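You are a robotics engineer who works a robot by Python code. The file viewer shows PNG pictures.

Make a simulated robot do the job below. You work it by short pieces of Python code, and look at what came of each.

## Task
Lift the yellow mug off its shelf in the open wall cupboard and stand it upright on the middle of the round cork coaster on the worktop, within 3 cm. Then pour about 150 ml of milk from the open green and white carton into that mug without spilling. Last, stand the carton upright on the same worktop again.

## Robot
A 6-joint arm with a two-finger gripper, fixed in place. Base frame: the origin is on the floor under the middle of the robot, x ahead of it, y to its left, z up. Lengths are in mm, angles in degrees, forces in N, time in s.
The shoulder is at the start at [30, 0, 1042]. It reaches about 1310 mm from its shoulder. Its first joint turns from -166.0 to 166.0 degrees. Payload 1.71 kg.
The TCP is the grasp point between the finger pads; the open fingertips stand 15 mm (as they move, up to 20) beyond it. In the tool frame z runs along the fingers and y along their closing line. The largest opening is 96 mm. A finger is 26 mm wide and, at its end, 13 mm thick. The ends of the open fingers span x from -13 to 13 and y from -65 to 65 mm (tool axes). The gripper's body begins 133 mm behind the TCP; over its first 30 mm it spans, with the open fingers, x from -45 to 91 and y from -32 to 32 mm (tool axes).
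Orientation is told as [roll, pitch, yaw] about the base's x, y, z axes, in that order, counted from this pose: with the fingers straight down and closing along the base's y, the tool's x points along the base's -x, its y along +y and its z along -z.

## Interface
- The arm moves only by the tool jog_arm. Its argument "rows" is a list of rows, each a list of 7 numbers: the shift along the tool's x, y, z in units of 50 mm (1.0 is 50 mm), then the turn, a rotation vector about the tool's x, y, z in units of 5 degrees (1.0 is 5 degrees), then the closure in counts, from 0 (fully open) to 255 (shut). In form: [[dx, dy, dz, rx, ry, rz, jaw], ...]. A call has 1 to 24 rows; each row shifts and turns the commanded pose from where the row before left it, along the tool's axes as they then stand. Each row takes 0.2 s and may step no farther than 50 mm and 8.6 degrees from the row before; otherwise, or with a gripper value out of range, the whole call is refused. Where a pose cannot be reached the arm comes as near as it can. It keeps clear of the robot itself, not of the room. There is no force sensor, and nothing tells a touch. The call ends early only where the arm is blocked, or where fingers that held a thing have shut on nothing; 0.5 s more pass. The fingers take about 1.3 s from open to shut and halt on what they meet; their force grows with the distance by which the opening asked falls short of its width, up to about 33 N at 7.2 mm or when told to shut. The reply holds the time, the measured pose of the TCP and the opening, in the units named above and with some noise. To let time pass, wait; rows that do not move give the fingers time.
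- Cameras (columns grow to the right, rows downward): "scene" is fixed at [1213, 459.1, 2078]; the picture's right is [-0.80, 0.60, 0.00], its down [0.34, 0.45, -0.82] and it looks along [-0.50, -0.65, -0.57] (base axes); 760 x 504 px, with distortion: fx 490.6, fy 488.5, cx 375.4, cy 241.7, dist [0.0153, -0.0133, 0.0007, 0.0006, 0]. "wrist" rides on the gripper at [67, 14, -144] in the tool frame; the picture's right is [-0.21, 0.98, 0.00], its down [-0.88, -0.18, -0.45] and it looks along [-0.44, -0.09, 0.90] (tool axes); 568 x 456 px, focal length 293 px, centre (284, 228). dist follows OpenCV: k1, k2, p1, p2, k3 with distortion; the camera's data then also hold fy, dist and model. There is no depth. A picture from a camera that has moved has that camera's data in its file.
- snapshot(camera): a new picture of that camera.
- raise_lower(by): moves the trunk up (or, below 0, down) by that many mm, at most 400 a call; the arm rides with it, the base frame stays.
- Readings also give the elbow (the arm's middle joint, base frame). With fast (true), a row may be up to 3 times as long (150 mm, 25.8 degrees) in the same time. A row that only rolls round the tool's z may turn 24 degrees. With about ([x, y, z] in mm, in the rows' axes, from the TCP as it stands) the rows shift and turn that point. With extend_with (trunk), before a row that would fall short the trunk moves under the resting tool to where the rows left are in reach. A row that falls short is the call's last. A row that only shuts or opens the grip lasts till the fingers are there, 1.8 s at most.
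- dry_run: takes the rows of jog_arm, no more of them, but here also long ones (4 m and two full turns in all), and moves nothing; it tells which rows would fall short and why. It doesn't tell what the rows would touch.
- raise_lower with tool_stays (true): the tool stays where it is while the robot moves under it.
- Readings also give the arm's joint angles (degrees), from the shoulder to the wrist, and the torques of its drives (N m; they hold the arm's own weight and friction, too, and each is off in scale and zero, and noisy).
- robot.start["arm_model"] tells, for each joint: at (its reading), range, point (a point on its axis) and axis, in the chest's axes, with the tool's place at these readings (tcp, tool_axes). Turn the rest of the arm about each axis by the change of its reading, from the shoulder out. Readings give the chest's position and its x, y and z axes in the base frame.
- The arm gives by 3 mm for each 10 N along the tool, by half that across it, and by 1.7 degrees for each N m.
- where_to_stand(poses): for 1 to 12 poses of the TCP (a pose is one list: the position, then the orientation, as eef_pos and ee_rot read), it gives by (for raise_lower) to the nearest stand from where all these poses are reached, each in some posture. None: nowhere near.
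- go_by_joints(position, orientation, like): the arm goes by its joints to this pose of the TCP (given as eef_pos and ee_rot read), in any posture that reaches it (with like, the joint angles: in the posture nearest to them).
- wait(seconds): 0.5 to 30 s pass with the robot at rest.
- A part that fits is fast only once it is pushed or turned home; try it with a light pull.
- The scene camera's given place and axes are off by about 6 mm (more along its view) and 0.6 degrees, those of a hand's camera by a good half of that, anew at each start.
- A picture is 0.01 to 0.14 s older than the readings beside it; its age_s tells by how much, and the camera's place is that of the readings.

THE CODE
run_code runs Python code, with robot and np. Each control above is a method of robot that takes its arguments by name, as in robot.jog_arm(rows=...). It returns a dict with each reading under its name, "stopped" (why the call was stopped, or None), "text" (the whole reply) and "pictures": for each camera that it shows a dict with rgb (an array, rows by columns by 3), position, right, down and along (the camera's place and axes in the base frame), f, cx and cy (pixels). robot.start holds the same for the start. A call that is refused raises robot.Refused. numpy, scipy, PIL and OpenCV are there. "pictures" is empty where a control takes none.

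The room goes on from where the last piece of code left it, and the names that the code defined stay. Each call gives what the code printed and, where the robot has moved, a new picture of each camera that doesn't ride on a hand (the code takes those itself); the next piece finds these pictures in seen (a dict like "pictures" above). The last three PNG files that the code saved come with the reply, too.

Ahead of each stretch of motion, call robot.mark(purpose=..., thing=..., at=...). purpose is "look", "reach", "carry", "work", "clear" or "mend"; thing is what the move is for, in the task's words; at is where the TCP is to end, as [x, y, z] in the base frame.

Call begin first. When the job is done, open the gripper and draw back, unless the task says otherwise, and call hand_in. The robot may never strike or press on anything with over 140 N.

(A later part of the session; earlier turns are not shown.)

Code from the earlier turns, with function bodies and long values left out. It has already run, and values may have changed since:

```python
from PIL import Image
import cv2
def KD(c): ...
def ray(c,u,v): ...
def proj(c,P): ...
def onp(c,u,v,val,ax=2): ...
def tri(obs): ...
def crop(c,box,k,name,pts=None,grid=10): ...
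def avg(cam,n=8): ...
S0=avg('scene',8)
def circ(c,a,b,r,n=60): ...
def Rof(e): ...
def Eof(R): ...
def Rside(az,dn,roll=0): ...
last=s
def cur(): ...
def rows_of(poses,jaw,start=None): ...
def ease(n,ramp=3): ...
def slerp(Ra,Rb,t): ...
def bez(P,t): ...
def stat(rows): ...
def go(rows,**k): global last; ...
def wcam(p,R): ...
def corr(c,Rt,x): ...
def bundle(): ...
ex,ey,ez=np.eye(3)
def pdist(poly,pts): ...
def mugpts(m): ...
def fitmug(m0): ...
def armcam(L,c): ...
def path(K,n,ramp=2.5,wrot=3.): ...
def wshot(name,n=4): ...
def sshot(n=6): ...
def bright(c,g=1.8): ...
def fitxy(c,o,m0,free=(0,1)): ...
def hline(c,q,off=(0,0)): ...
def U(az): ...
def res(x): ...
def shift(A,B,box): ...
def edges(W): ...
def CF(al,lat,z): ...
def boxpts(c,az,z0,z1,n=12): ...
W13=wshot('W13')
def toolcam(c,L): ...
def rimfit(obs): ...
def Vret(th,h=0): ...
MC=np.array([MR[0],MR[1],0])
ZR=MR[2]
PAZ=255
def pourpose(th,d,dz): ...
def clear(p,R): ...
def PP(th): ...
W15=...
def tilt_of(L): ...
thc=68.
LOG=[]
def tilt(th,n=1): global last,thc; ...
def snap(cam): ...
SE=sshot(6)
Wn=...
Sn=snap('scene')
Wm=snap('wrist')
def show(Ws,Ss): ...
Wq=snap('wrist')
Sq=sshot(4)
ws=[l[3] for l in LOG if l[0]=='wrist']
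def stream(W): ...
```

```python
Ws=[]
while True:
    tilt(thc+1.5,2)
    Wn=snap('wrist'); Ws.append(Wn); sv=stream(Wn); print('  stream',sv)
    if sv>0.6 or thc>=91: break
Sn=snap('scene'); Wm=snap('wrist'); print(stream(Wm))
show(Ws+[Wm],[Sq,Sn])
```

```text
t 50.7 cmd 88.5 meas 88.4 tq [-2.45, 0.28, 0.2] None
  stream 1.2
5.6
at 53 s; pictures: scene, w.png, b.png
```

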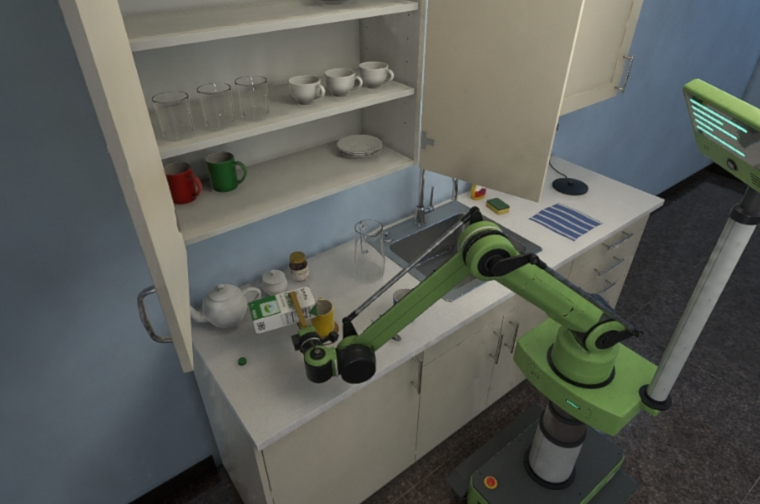

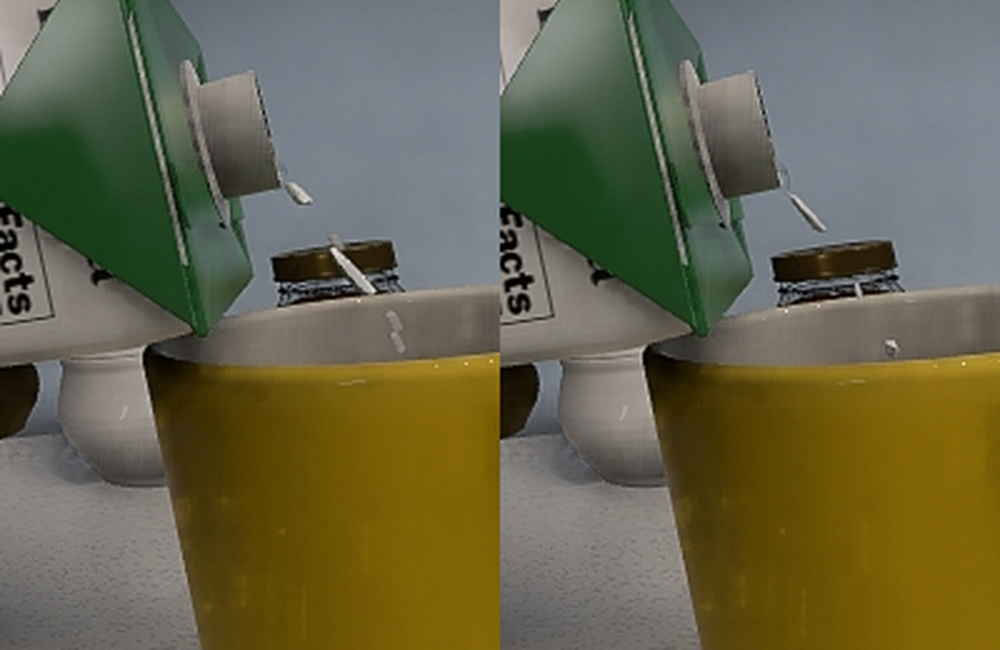

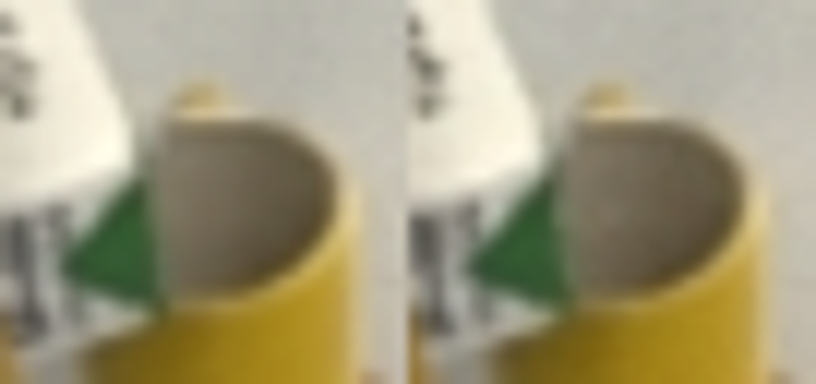

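```python
Ws=[];Ss=[]
tilt(91.5,4)
for i in range(3):
    Ws.append(snap('wrist')); Ss.append(snap('scene'))
print([stream(W) for W in Ws])
show(Ws,Ss)
```

```text
t 56.0 cmd 91.5 meas 91.4 tq [-2.39, 0.24, 0.18] None
[17.3, 13.9, 16.5]
at 59 s; pictures: scene, w.png, b.png
```

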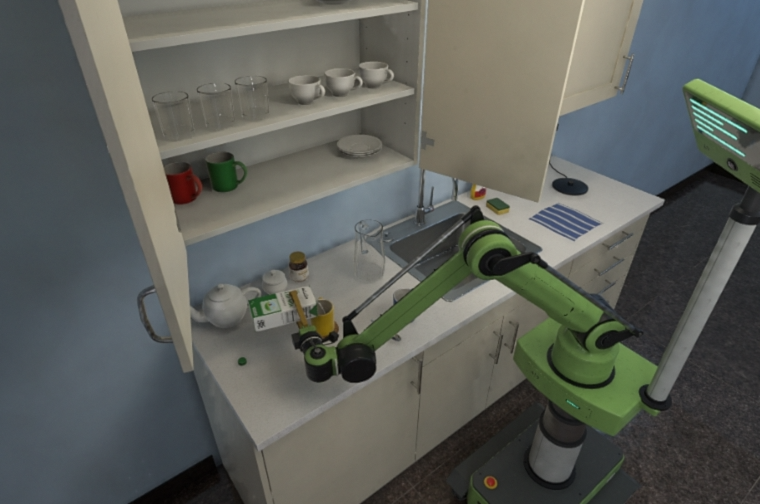

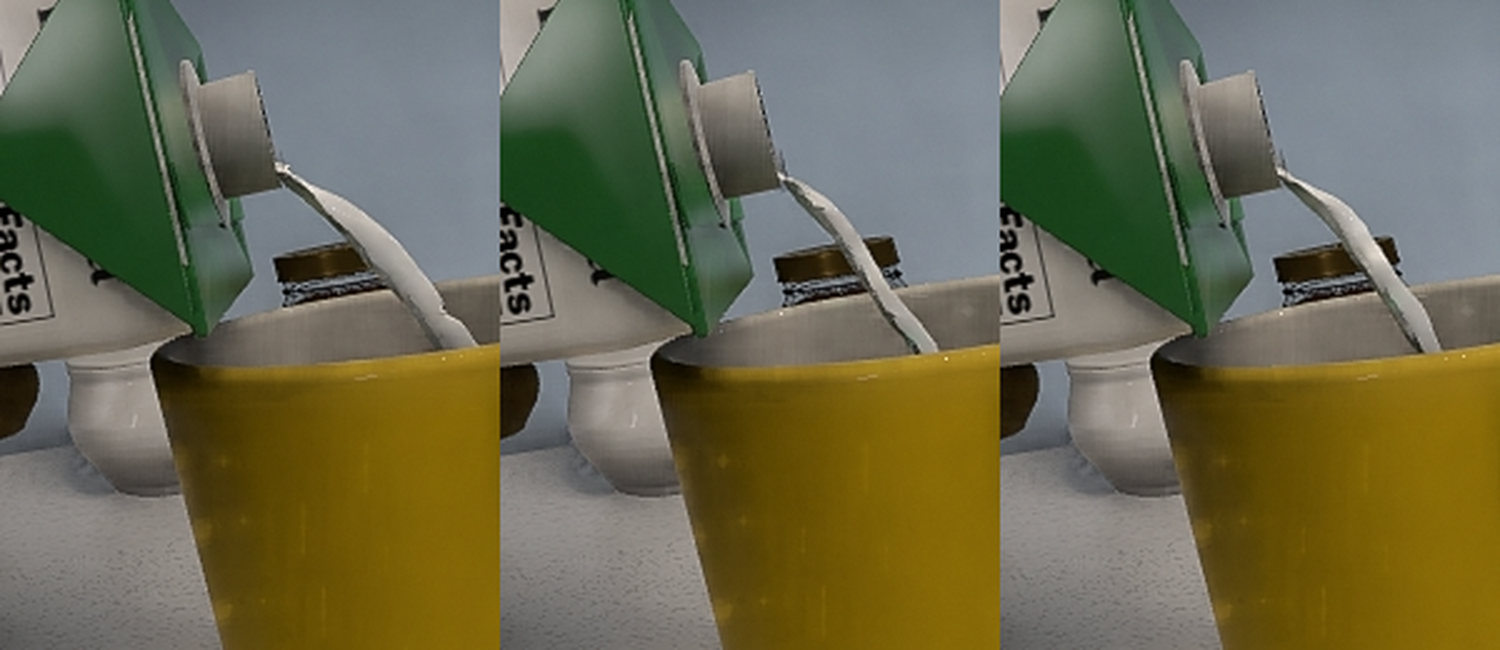

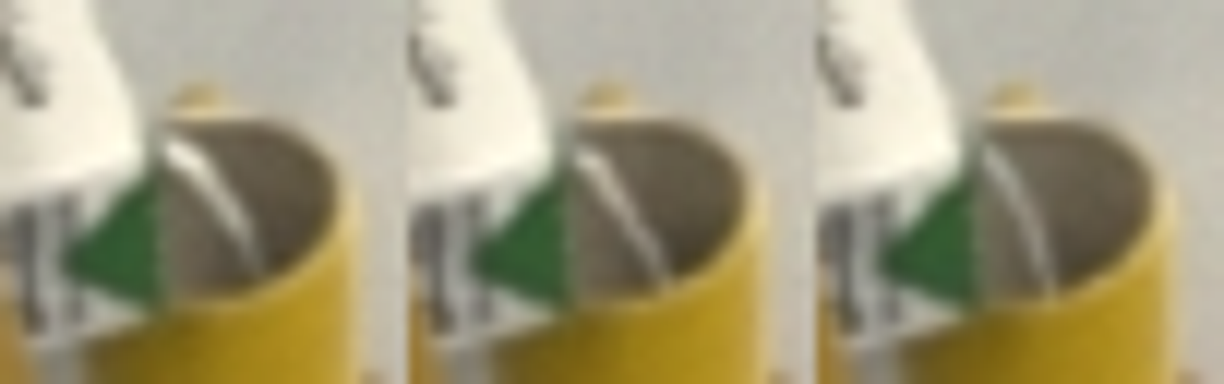

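```python
Ws=[];Ss=[]
tilt(92.5,2)
for i in range(3):
    Ws.append(snap('wrist')); Ss.append(snap('scene'))
print([stream(W) for W in Ws])
show(Ws,Ss)
```

```text
t 62.9 cmd 92.5 meas 92.4 tq [-2.41, 0.17, 0.11] None
[15.8, 16.5, 16.6]
at 66 s; pictures: scene, w.png, b.png
```

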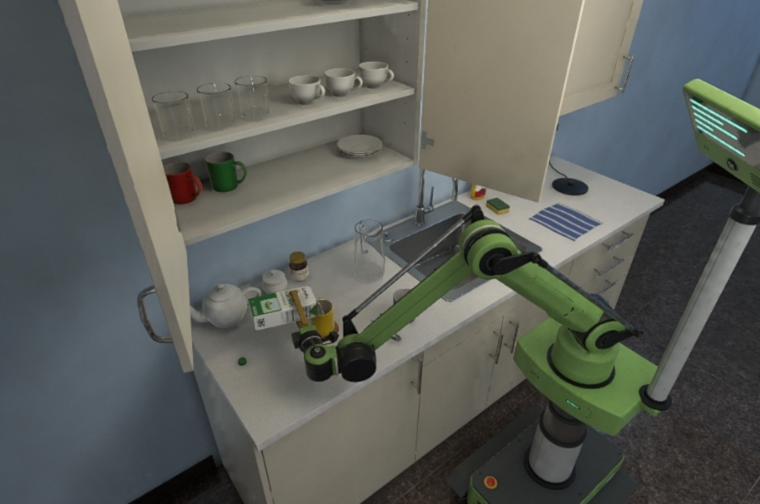

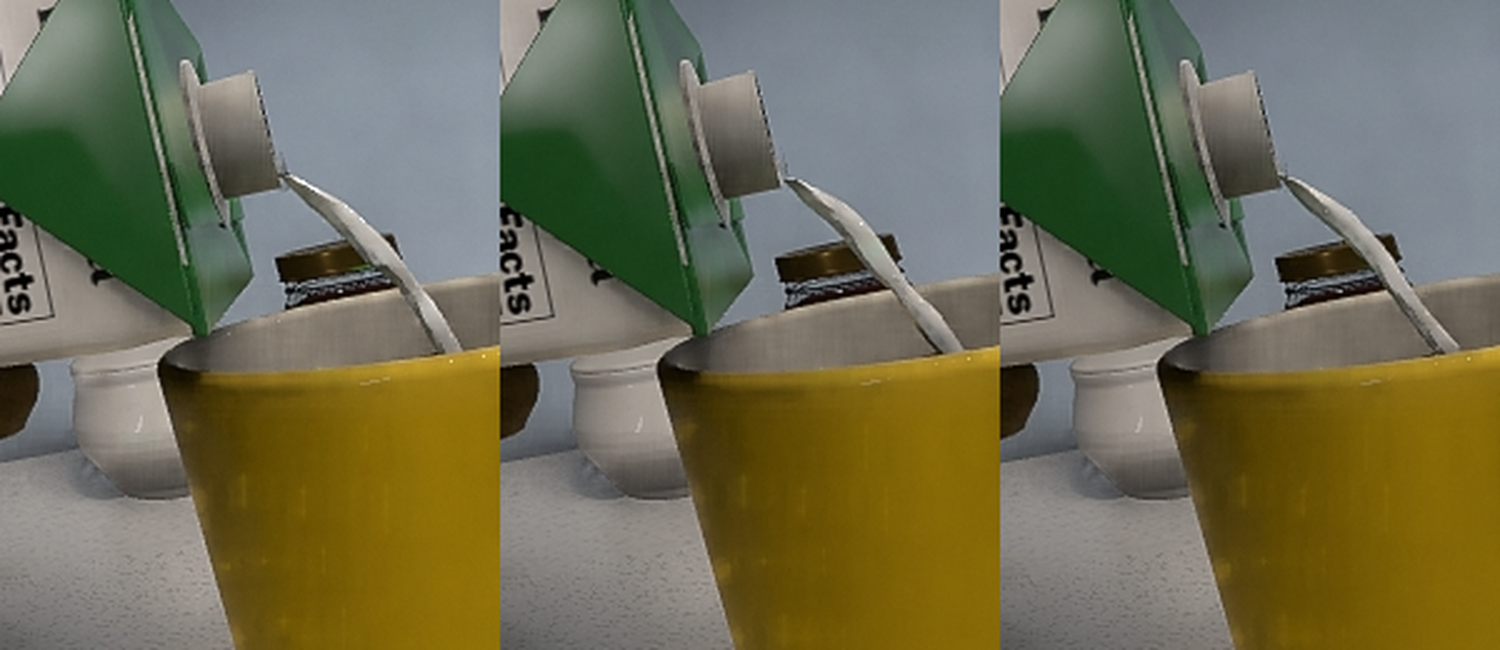

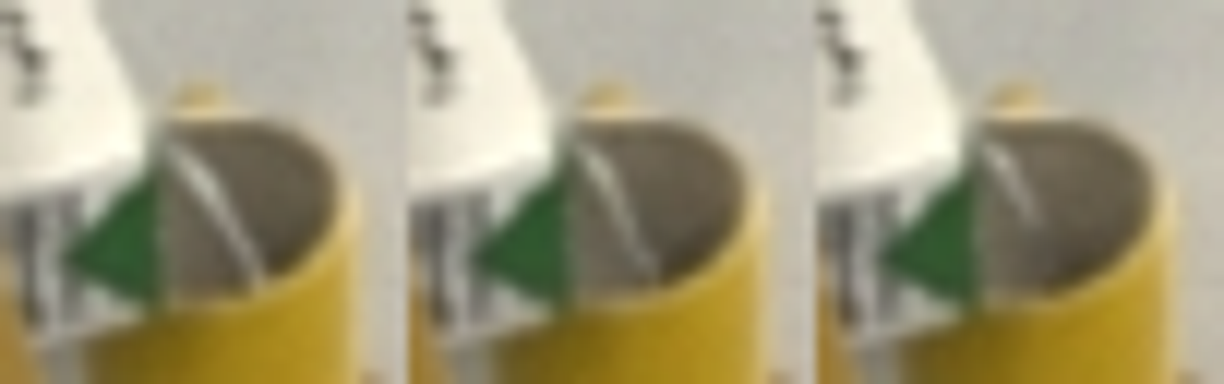

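```python
Ws=[];Ss=[]
last=robot.wait(seconds=0.5); print(last['time'],last['joint torques'])
for i in range(3):
    Ws.append(snap('wrist')); Ss.append(snap('scene'))
print([stream(W) for W in Ws])
show(Ws,Ss)
```

```text
69.4 [0.15, -41.08, -1.6, -16.35, -2.13, 0.24, 0.13]
[9.7, 9.6, 6.8]
at 73 s; pictures: scene, w.png, b.png
```

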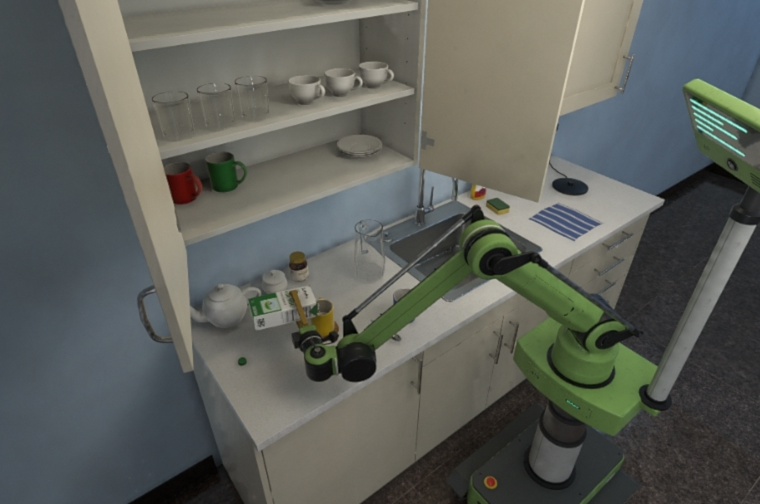

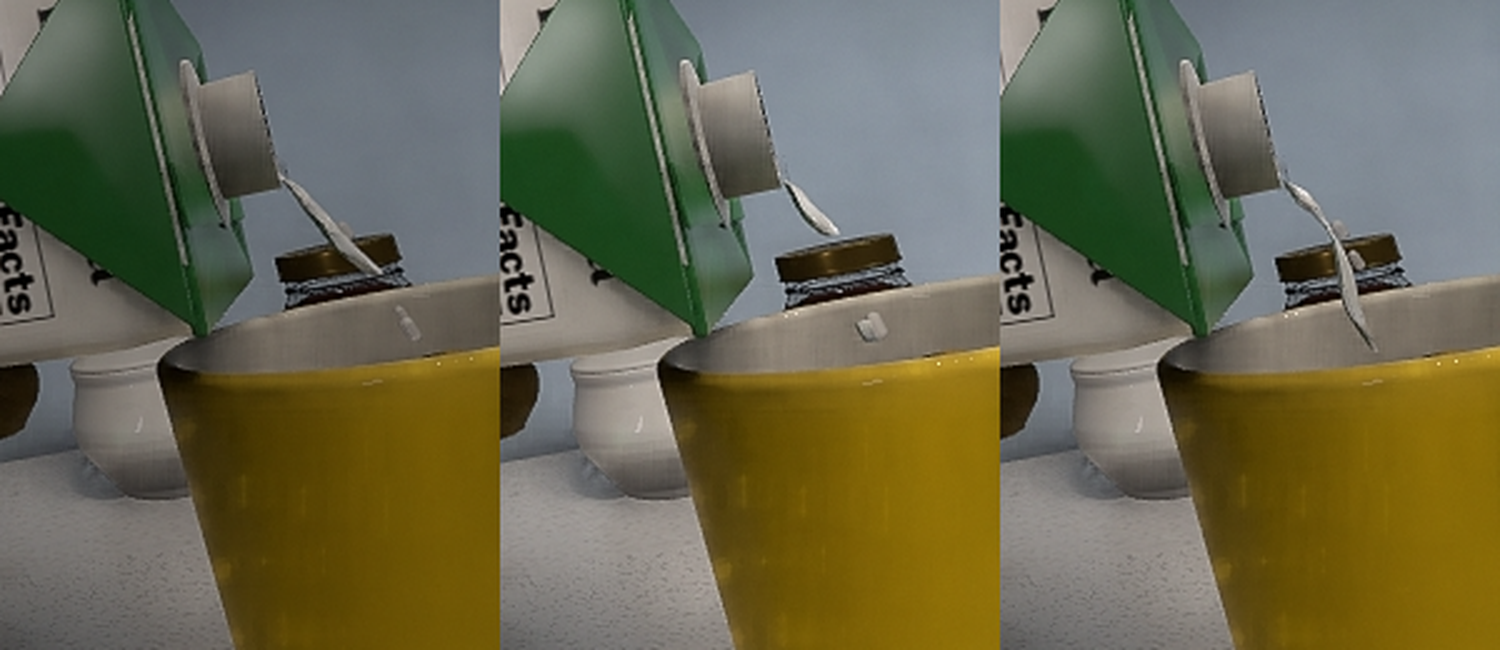

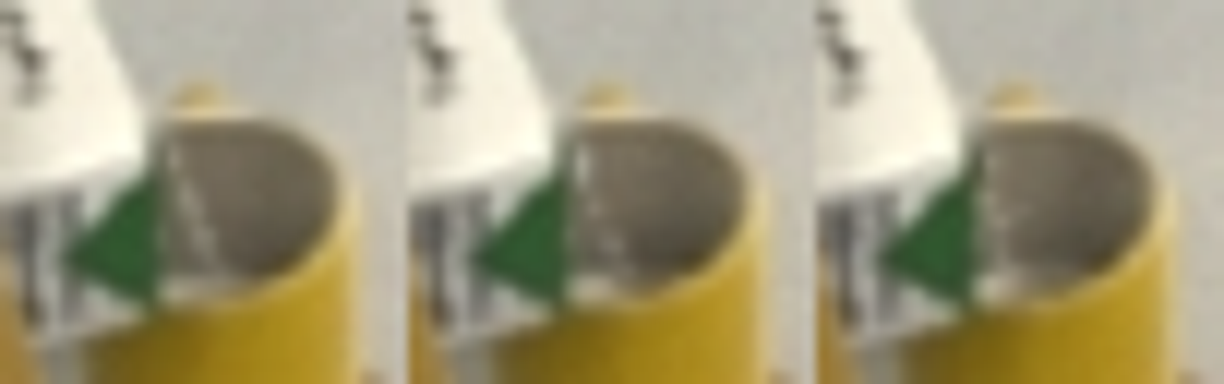

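```python
SL=sshot(4)
ZB=916.3
def rin(h): return 33.0+3.0*h/93
def vol(h):
    hs=np.arange(7,h,.1); return (np.pi*rin(hs)**2).sum()*.1/1000-2
for h in (30,35,40,45,50,55):
    q=proj(SL,circ([*MC[:2],ZB+h],ex,ey,rin(h),360)); i=q[:,1].argmin(); print(h,round(vol(h)),q[i])
q=proj(SL,circ([*MC[:2],ZR-1],ex,ey,36,360)); print('inner rim',q[:,1].min(),q[:,1].max())
def prof(S): return S['rgb'][296:319,320:324].astype(float)[...,2].mean(1)
for y,a_,b_,c_ in zip(range(296,319),prof(Sq),np.mean([prof(S) for S in Ss],0),prof(SL)): print(y,round(a_),round(b_),round(c_))
crop(bright(SL,1.5),(304,290,338,322),24,'b.png',pts=proj(SL,circ([*MC[:2],ZB+49],ex,ey,rin(49),60)),grid=5)
```

```text
30 80 [322.75 313.46]
35 98 [322.66 312.32]
40 116 [322.58 311.17]
45 135 [322.49 310.03]
50 153 [322.4  308.88]
55 172 [322.31 307.72]
inner rim 298.9912681219113 314.3767026283586
296 108 108 108
297 96 96 96
298 92 94 94
299 102 105 105
300 66 66 70
301 56 56 60
302 60 60 64
303 60 60 64
304 59 60 61
305 58 59 61
306 57 59 59
307 56 59 56
308 55 56 54
309 53 56 50
310 50 55 48
311 48 54 55
312 46 60 74
313 41 66 78
314 41 61 70
315 44 49 52
316 26 27 28
317 16 17 17
318 15 14 14
at 77 s; pictures: b.png
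```

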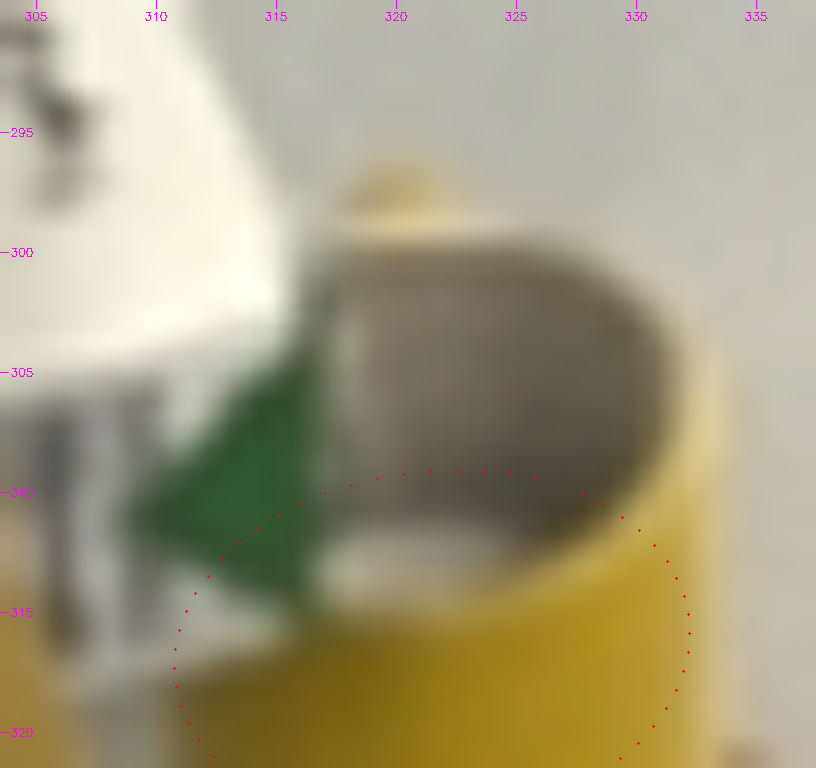

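```python
def edge(S,c0=319,c1=325):
    a=np.median(S['rgb'][305:314,c0:c1,2].astype(float),axis=1); g=np.diff(a); i=g.argmax()
    j=np.arange(max(i-1,0),min(i+2,len(g))); w_=np.maximum(g[j],0); return round(305.5+float((j*w_).sum()/w_.sum()),2)
tilt(94,2)
Ss=[snap('scene') for i in range(6)]; Wn=snap('wrist')
print(edge(SL),[edge(S) for S in Ss])
show([Wn],Ss[1::2])
```

```text
t 80.3 cmd 94 meas 94.0 tq [-2.19, 0.34, 0.17] None
311.34 [310.83, 310.78, 310.68, 310.18, 310.22, 310.38]
at 84 s; pictures: scene, w.png, b.png
```

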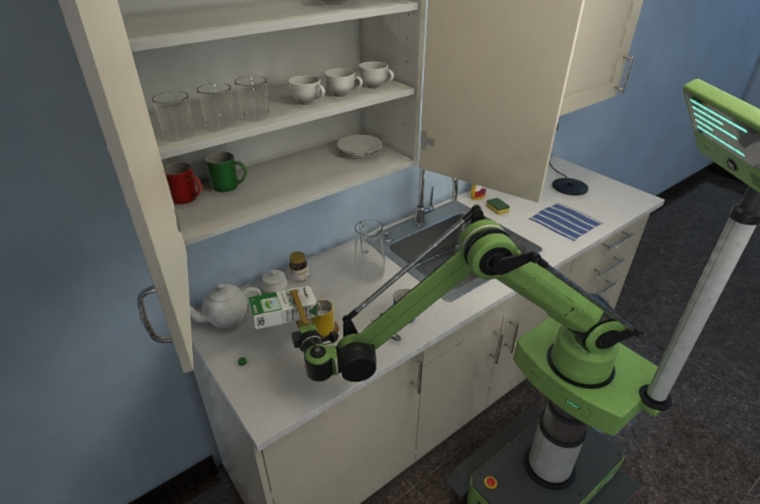

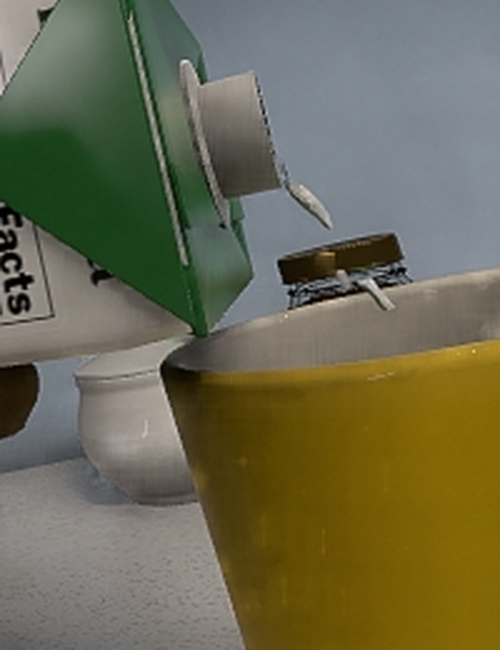

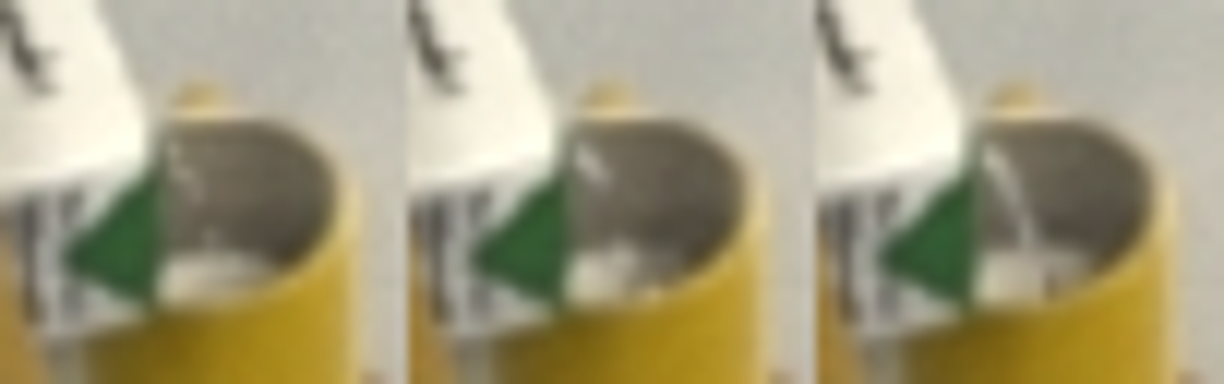

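```python
es=[]
for i in range(7):
    es.append(edge(snap('scene')))
    if len(es)>=3 and np.median(es[-3:])<=309.6: break
print(es)
tilt(70,6)
SL2=sshot(10); Wn=snap('wrist')
print('edge',edge(SL2),edge(SL2,321,324),stream(Wn))
show([Wn],[SL2])
crop(bright(SL2,1.5),(304,290,338,322),24,'b.png',pts=proj(SL2,circ([*MC[:2],ZB+49],ex,ey,rin(49),60)),grid=5)
```

```text
[309.36, 309.49, 309.16]
t 90.0 cmd 70 meas 70.3 tq [-1.91, 0.18, 0.26] None
edge 309.2 309.0 0.3
at 91 s; pictures: scene, w.png, b.png
```

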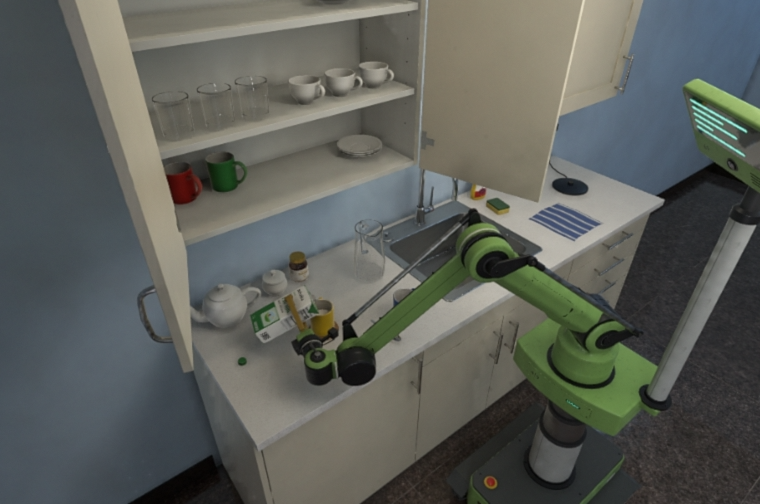

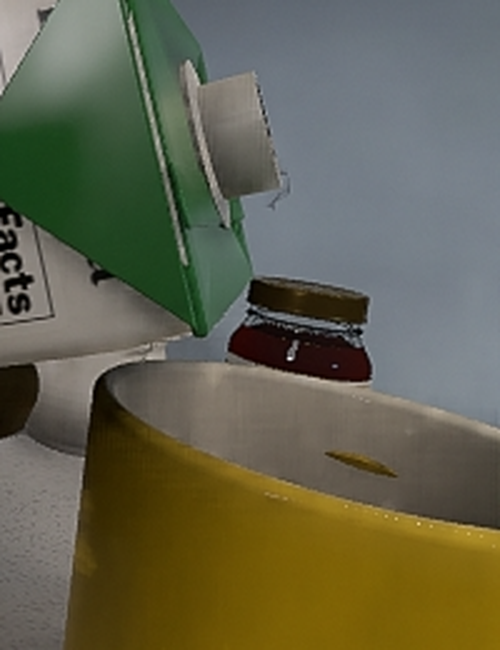

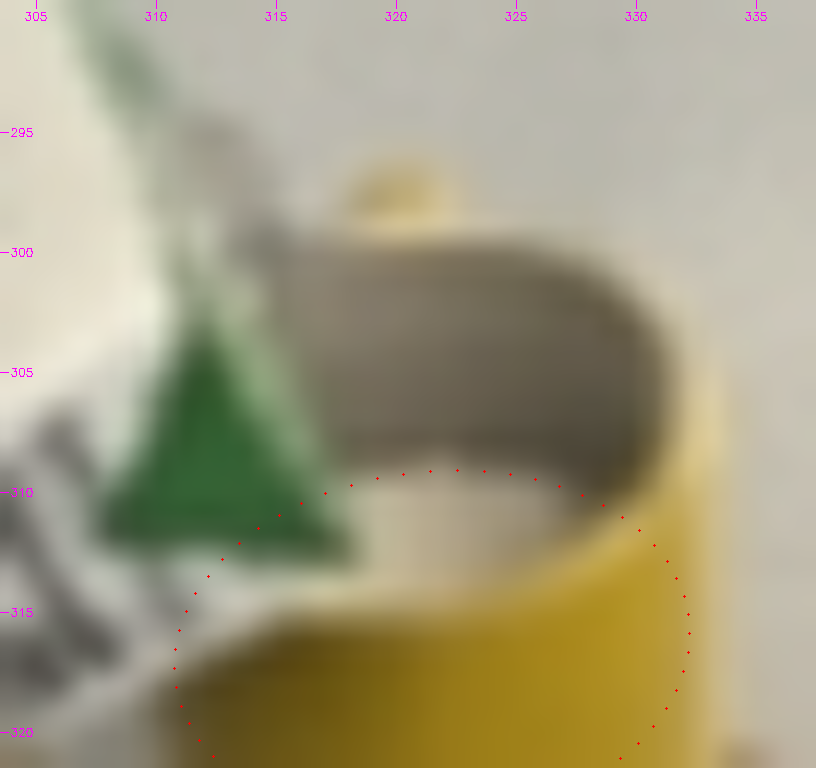

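```python
p,R=cur(); E=np.array([714,-405,1042.8]); eaz=281
K=[[*p,PAZ,0,70],[*PP(58)[0],PAZ,0,58],[*(PP(45)[0]+[2,4,0]),PAZ,0,45],[748,-572,1063,257,0,24],[742,-505,1068,266,0.6,5],[722,-425,1064,278,1.1,0],[*(E+[0.5,-1,11]),eaz,1.1,0],[*(E+[0,0,4]),eaz,1.1,0]]
poses=path(K,20,4.5)+[(E+[0,0,1.5],Rside(eaz,1.1)),(E,Rside(eaz,1.1))]
rows=rows_of(poses,255); print(stat(rows),[clear(*q) for q in poses][::2])
print([shift(W13,Wn,bx) for bx in [(285,220,335,250),(295,415,360,445)]])
d=robot.dry_run(rows=rows)['text']; print(d)
if d.startswith('every') and stat(rows)[2]<8.6:
    robot.mark(purpose='carry',thing='green and white carton',at=E.tolist())
    go(rows)
    W16=wshot('W16',3); S16=sshot(6)
    print([shift(W13,W16,bx) for bx in [(285,220,335,250),(295,415,360,445)]])
    Image.fromarray(W16['rgb']).resize((1136,912),Image.LANCZOS).save('w.png')
```

```text
(22, np.float64(21.275245738009215), np.float64(7.270470971729952)) [(np.float64(13.7), 53), (np.float64(19.2), 41), (np.float64(35.8), 27), (np.float64(51.0), 21), (np.float64(50.7), 19), (np.float64(41.0), 21), (np.float64(43.8), 23), (np.float64(61.2), 22), (np.float64(84.8), 19), (np.float64(94.3), 6), (np.float64(94.3), 0)]
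[(array([0., 0.]), 1.0), (array([0.  , 0.25]), 0.98)]
every row is in reach
time: 95.3
eef_pos: [713.4, -404.1, 1043.7]
ee_rot: [6.2, 88.8, 107.0]
width: 67.1
joint angles: [14.2, 35.6, 0.0, 147.4, -88.9, 64.9, -89.7]
joint torques: [0.06, -31.05, -1.58, -11.63, -1.23, 0.15, -0.01]
elbow: [312.8, -74.3, 1445.7]
joints allow a turn about the tool's z of: [260.0, -80.0]
trunk travel left (down, up): [-209.0, 181.0]
chest position: [16.8, 0.1, 1040.6]
chest axes: [[0.9999, 0.0, -0.0157], [0.0, 1.0, 0.0], [0.0157, 0.0, 0.9999]]
[(array([0., 0.]), 1.0), (array([0.  , 0.25]), 0.98)]
at 95 s; pictures: scene, w.png
```

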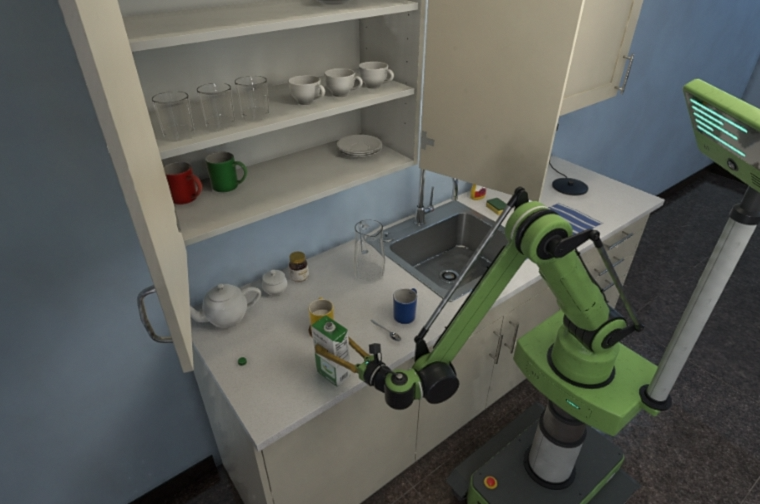

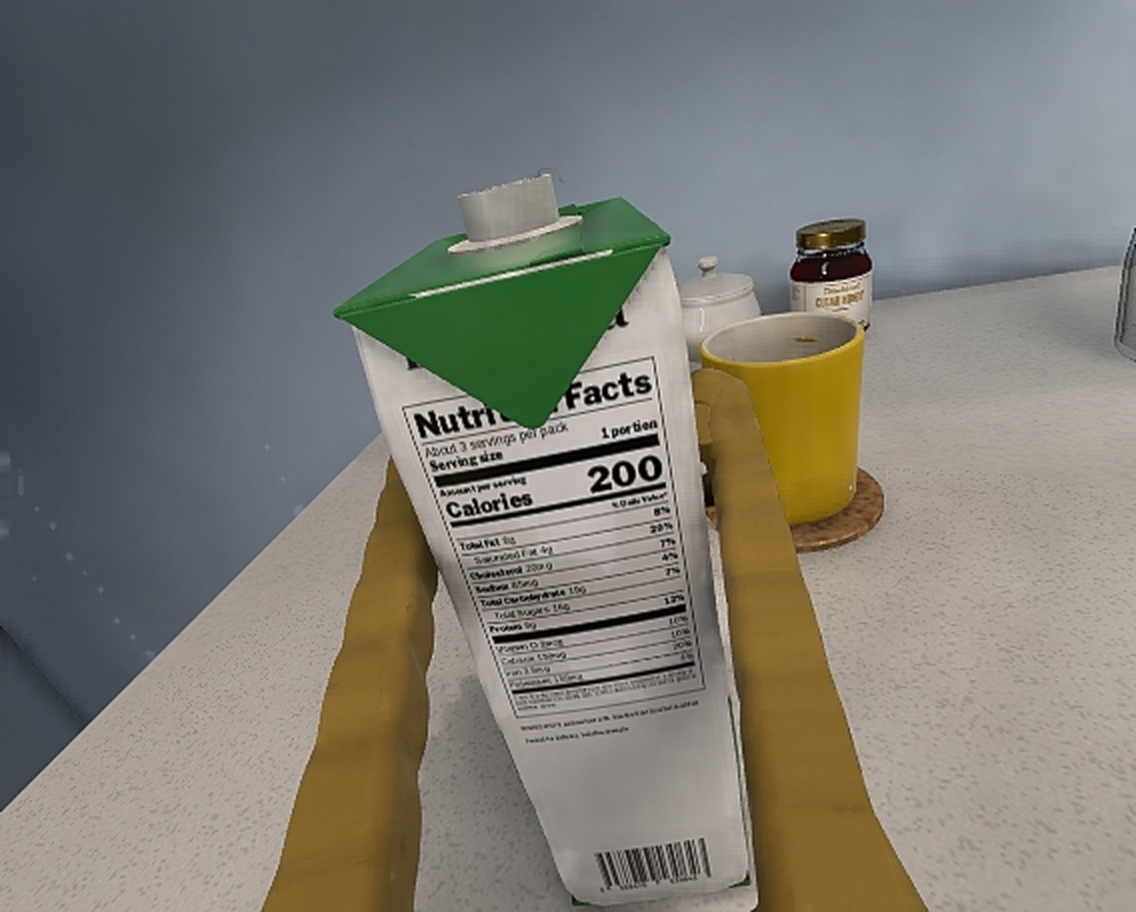

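```python
p,R=cur(); F=p-170*U(eaz)+[0,0,70]
rows=[[0,0,0,0,0,0,0]]+rows_of([(bez([p,p-110*U(eaz),F],t),R) for t in ease(8,2.5)],0)
d=robot.dry_run(rows=rows)['text']; print(d,stat(rows))
if d.startswith('every'):
    robot.mark(purpose='clear',thing='green and white carton',at=F.tolist())
    go(rows)
    W17=wshot('W17',3); S17=sshot(10)
    Image.fromarray(W17['rgb']).resize((1136,912),Image.LANCZOS).save('w.png')
    Image.fromarray(np.hstack([S['rgb'][50:420,140:470] for S in (S0,S17)])).resize((1650,925),Image.LANCZOS).save('a.png')
    crop(bright(S17,1.3),(285,280,375,395),9,'b.png',pts=proj(S17,circ([*MC[:2],ZB+49],ex,ey,rin(49),40)))
    print(edge(S17))
```

```text
every row is in reach (9, np.float64(34.52957777299731), np.float64(0.0))
time: 98.2
eef_pos: [679.2, -238.0, 1111.9]
ee_rot: [9.3, 88.6, 110.0]
width: 95.7
joint angles: [-0.9, 24.5, 0.0, 143.0, -88.9, 80.1, -89.5]
joint torques: [0.03, -26.29, -1.07, -12.8, -1.24, 0.23, 0.09]
elbow: [234.4, 1.3, 1496.0]
joints allow a turn about the tool's z of: [260.0, -80.0]
trunk travel left (down, up): [-209.0, 181.0]
chest position: [16.9, 0.1, 1040.5]
chest axes: [[0.9999, 0.0, -0.0159], [0.0, 1.0, 0.0], [0.0159, 0.0, 0.9999]]
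309.1
at 98 s; pictures: scene, w.png, a.png, b.png
```

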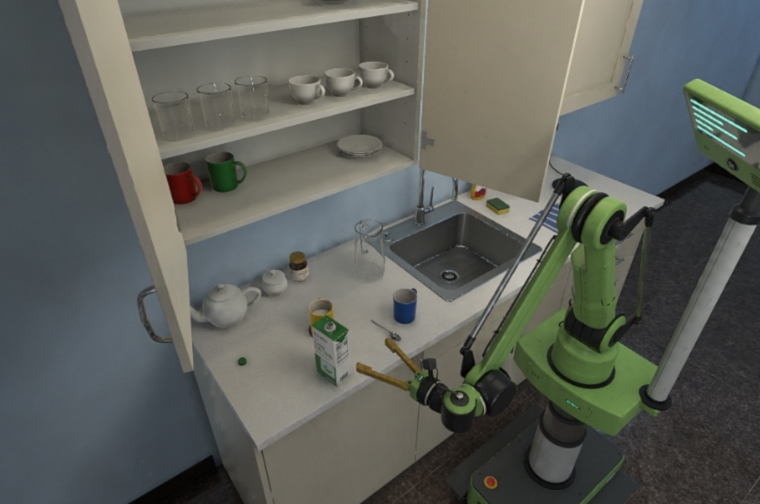

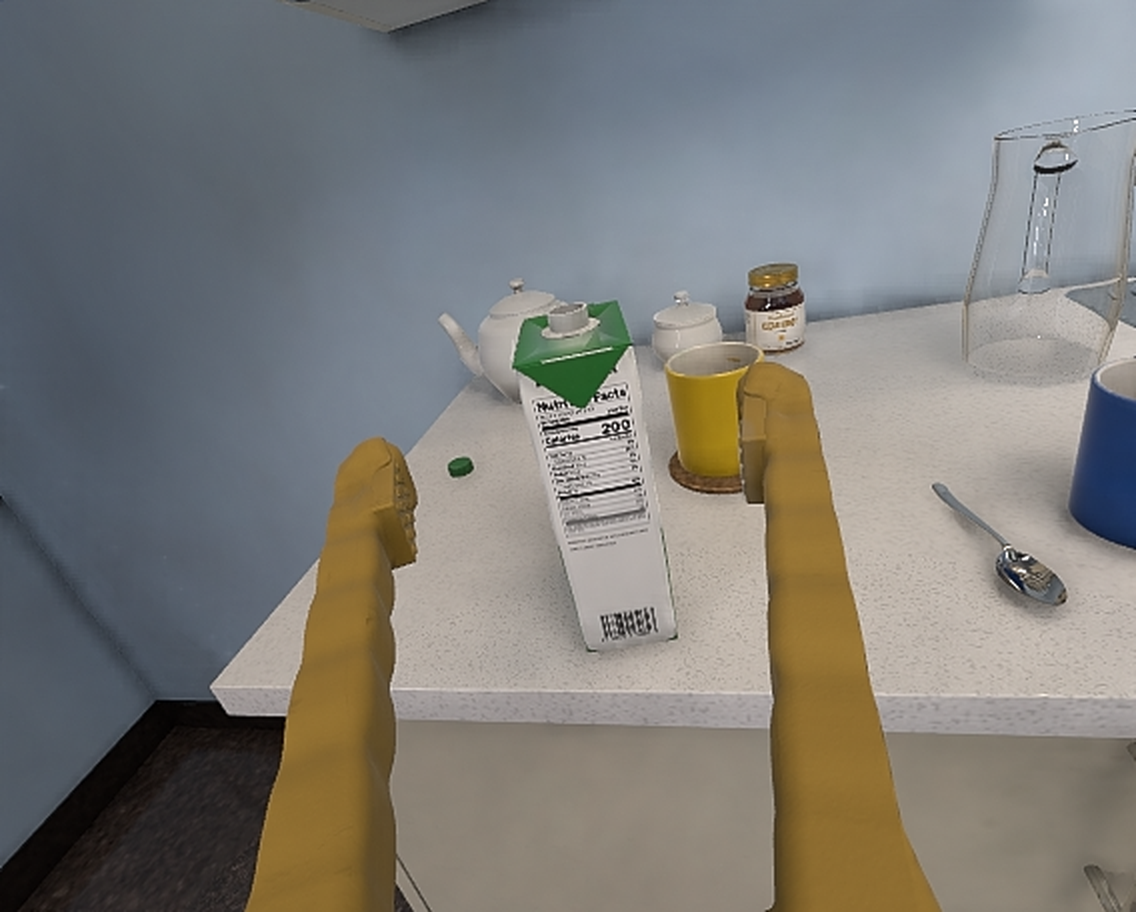

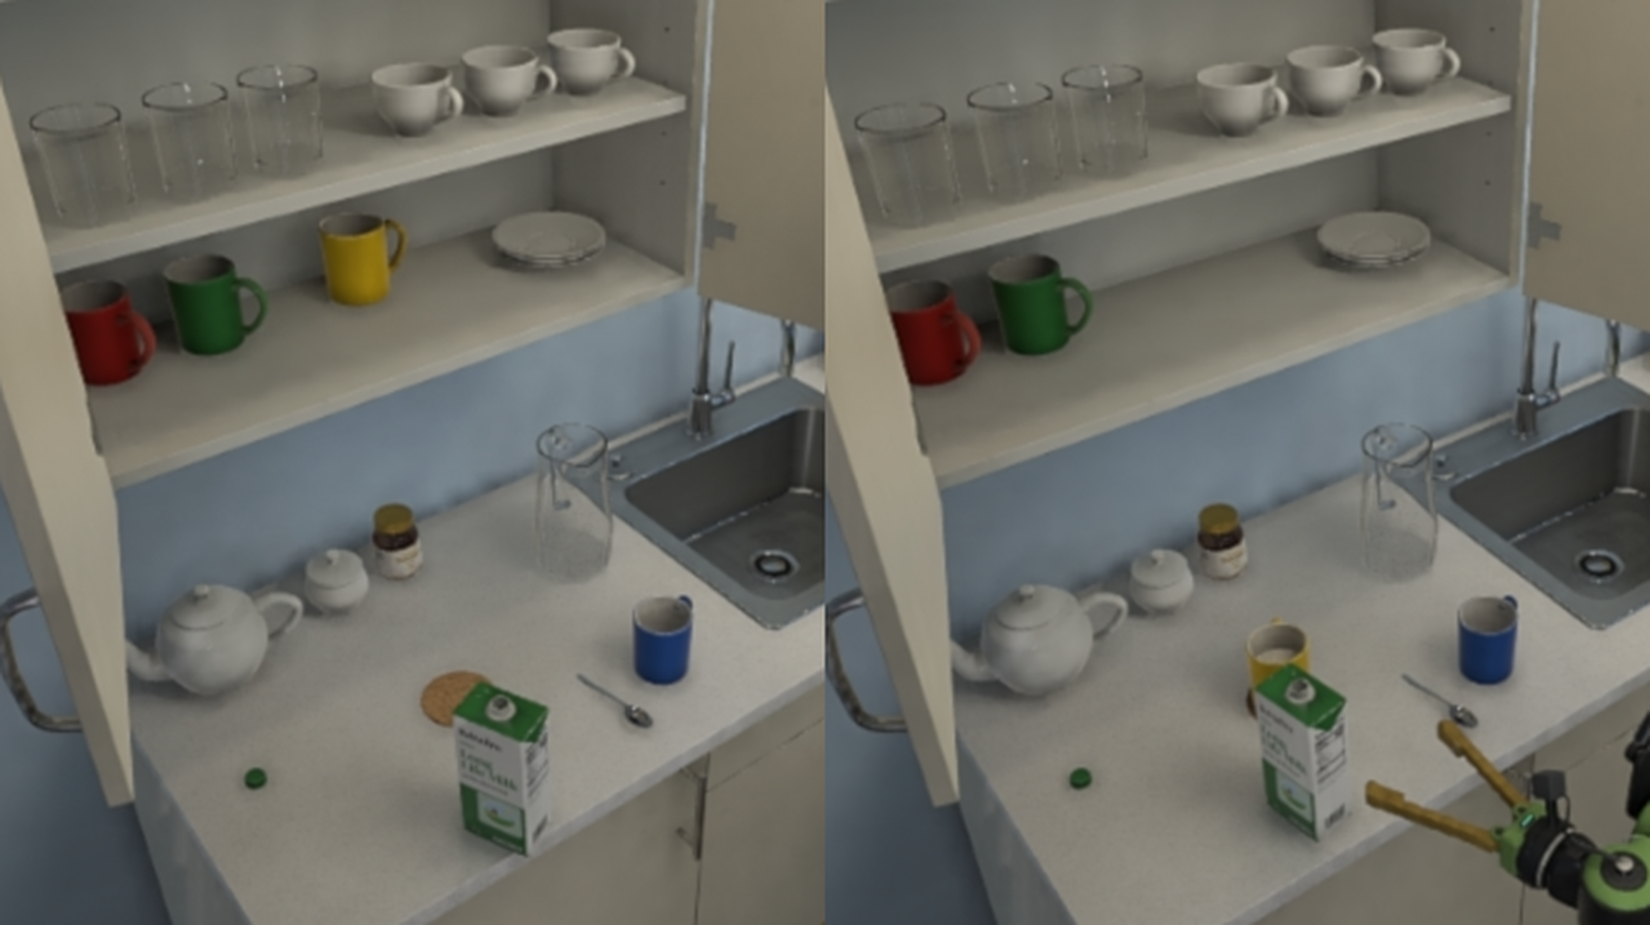

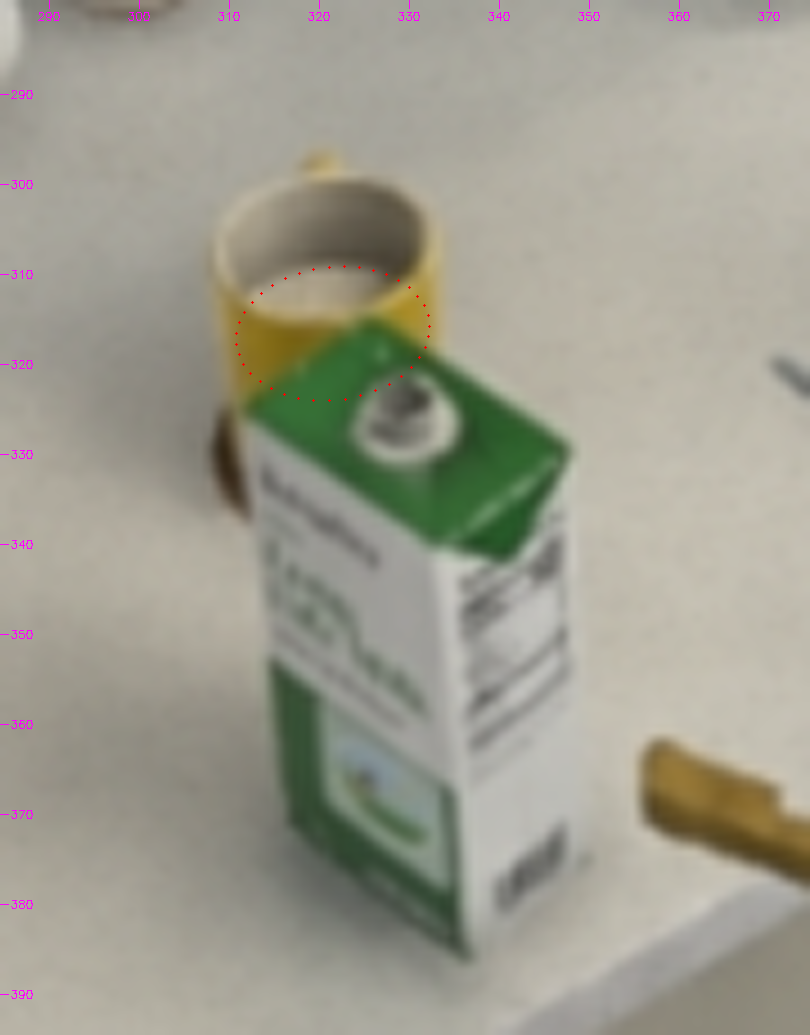

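Request:
hand_in()

```text
Handed in.
```

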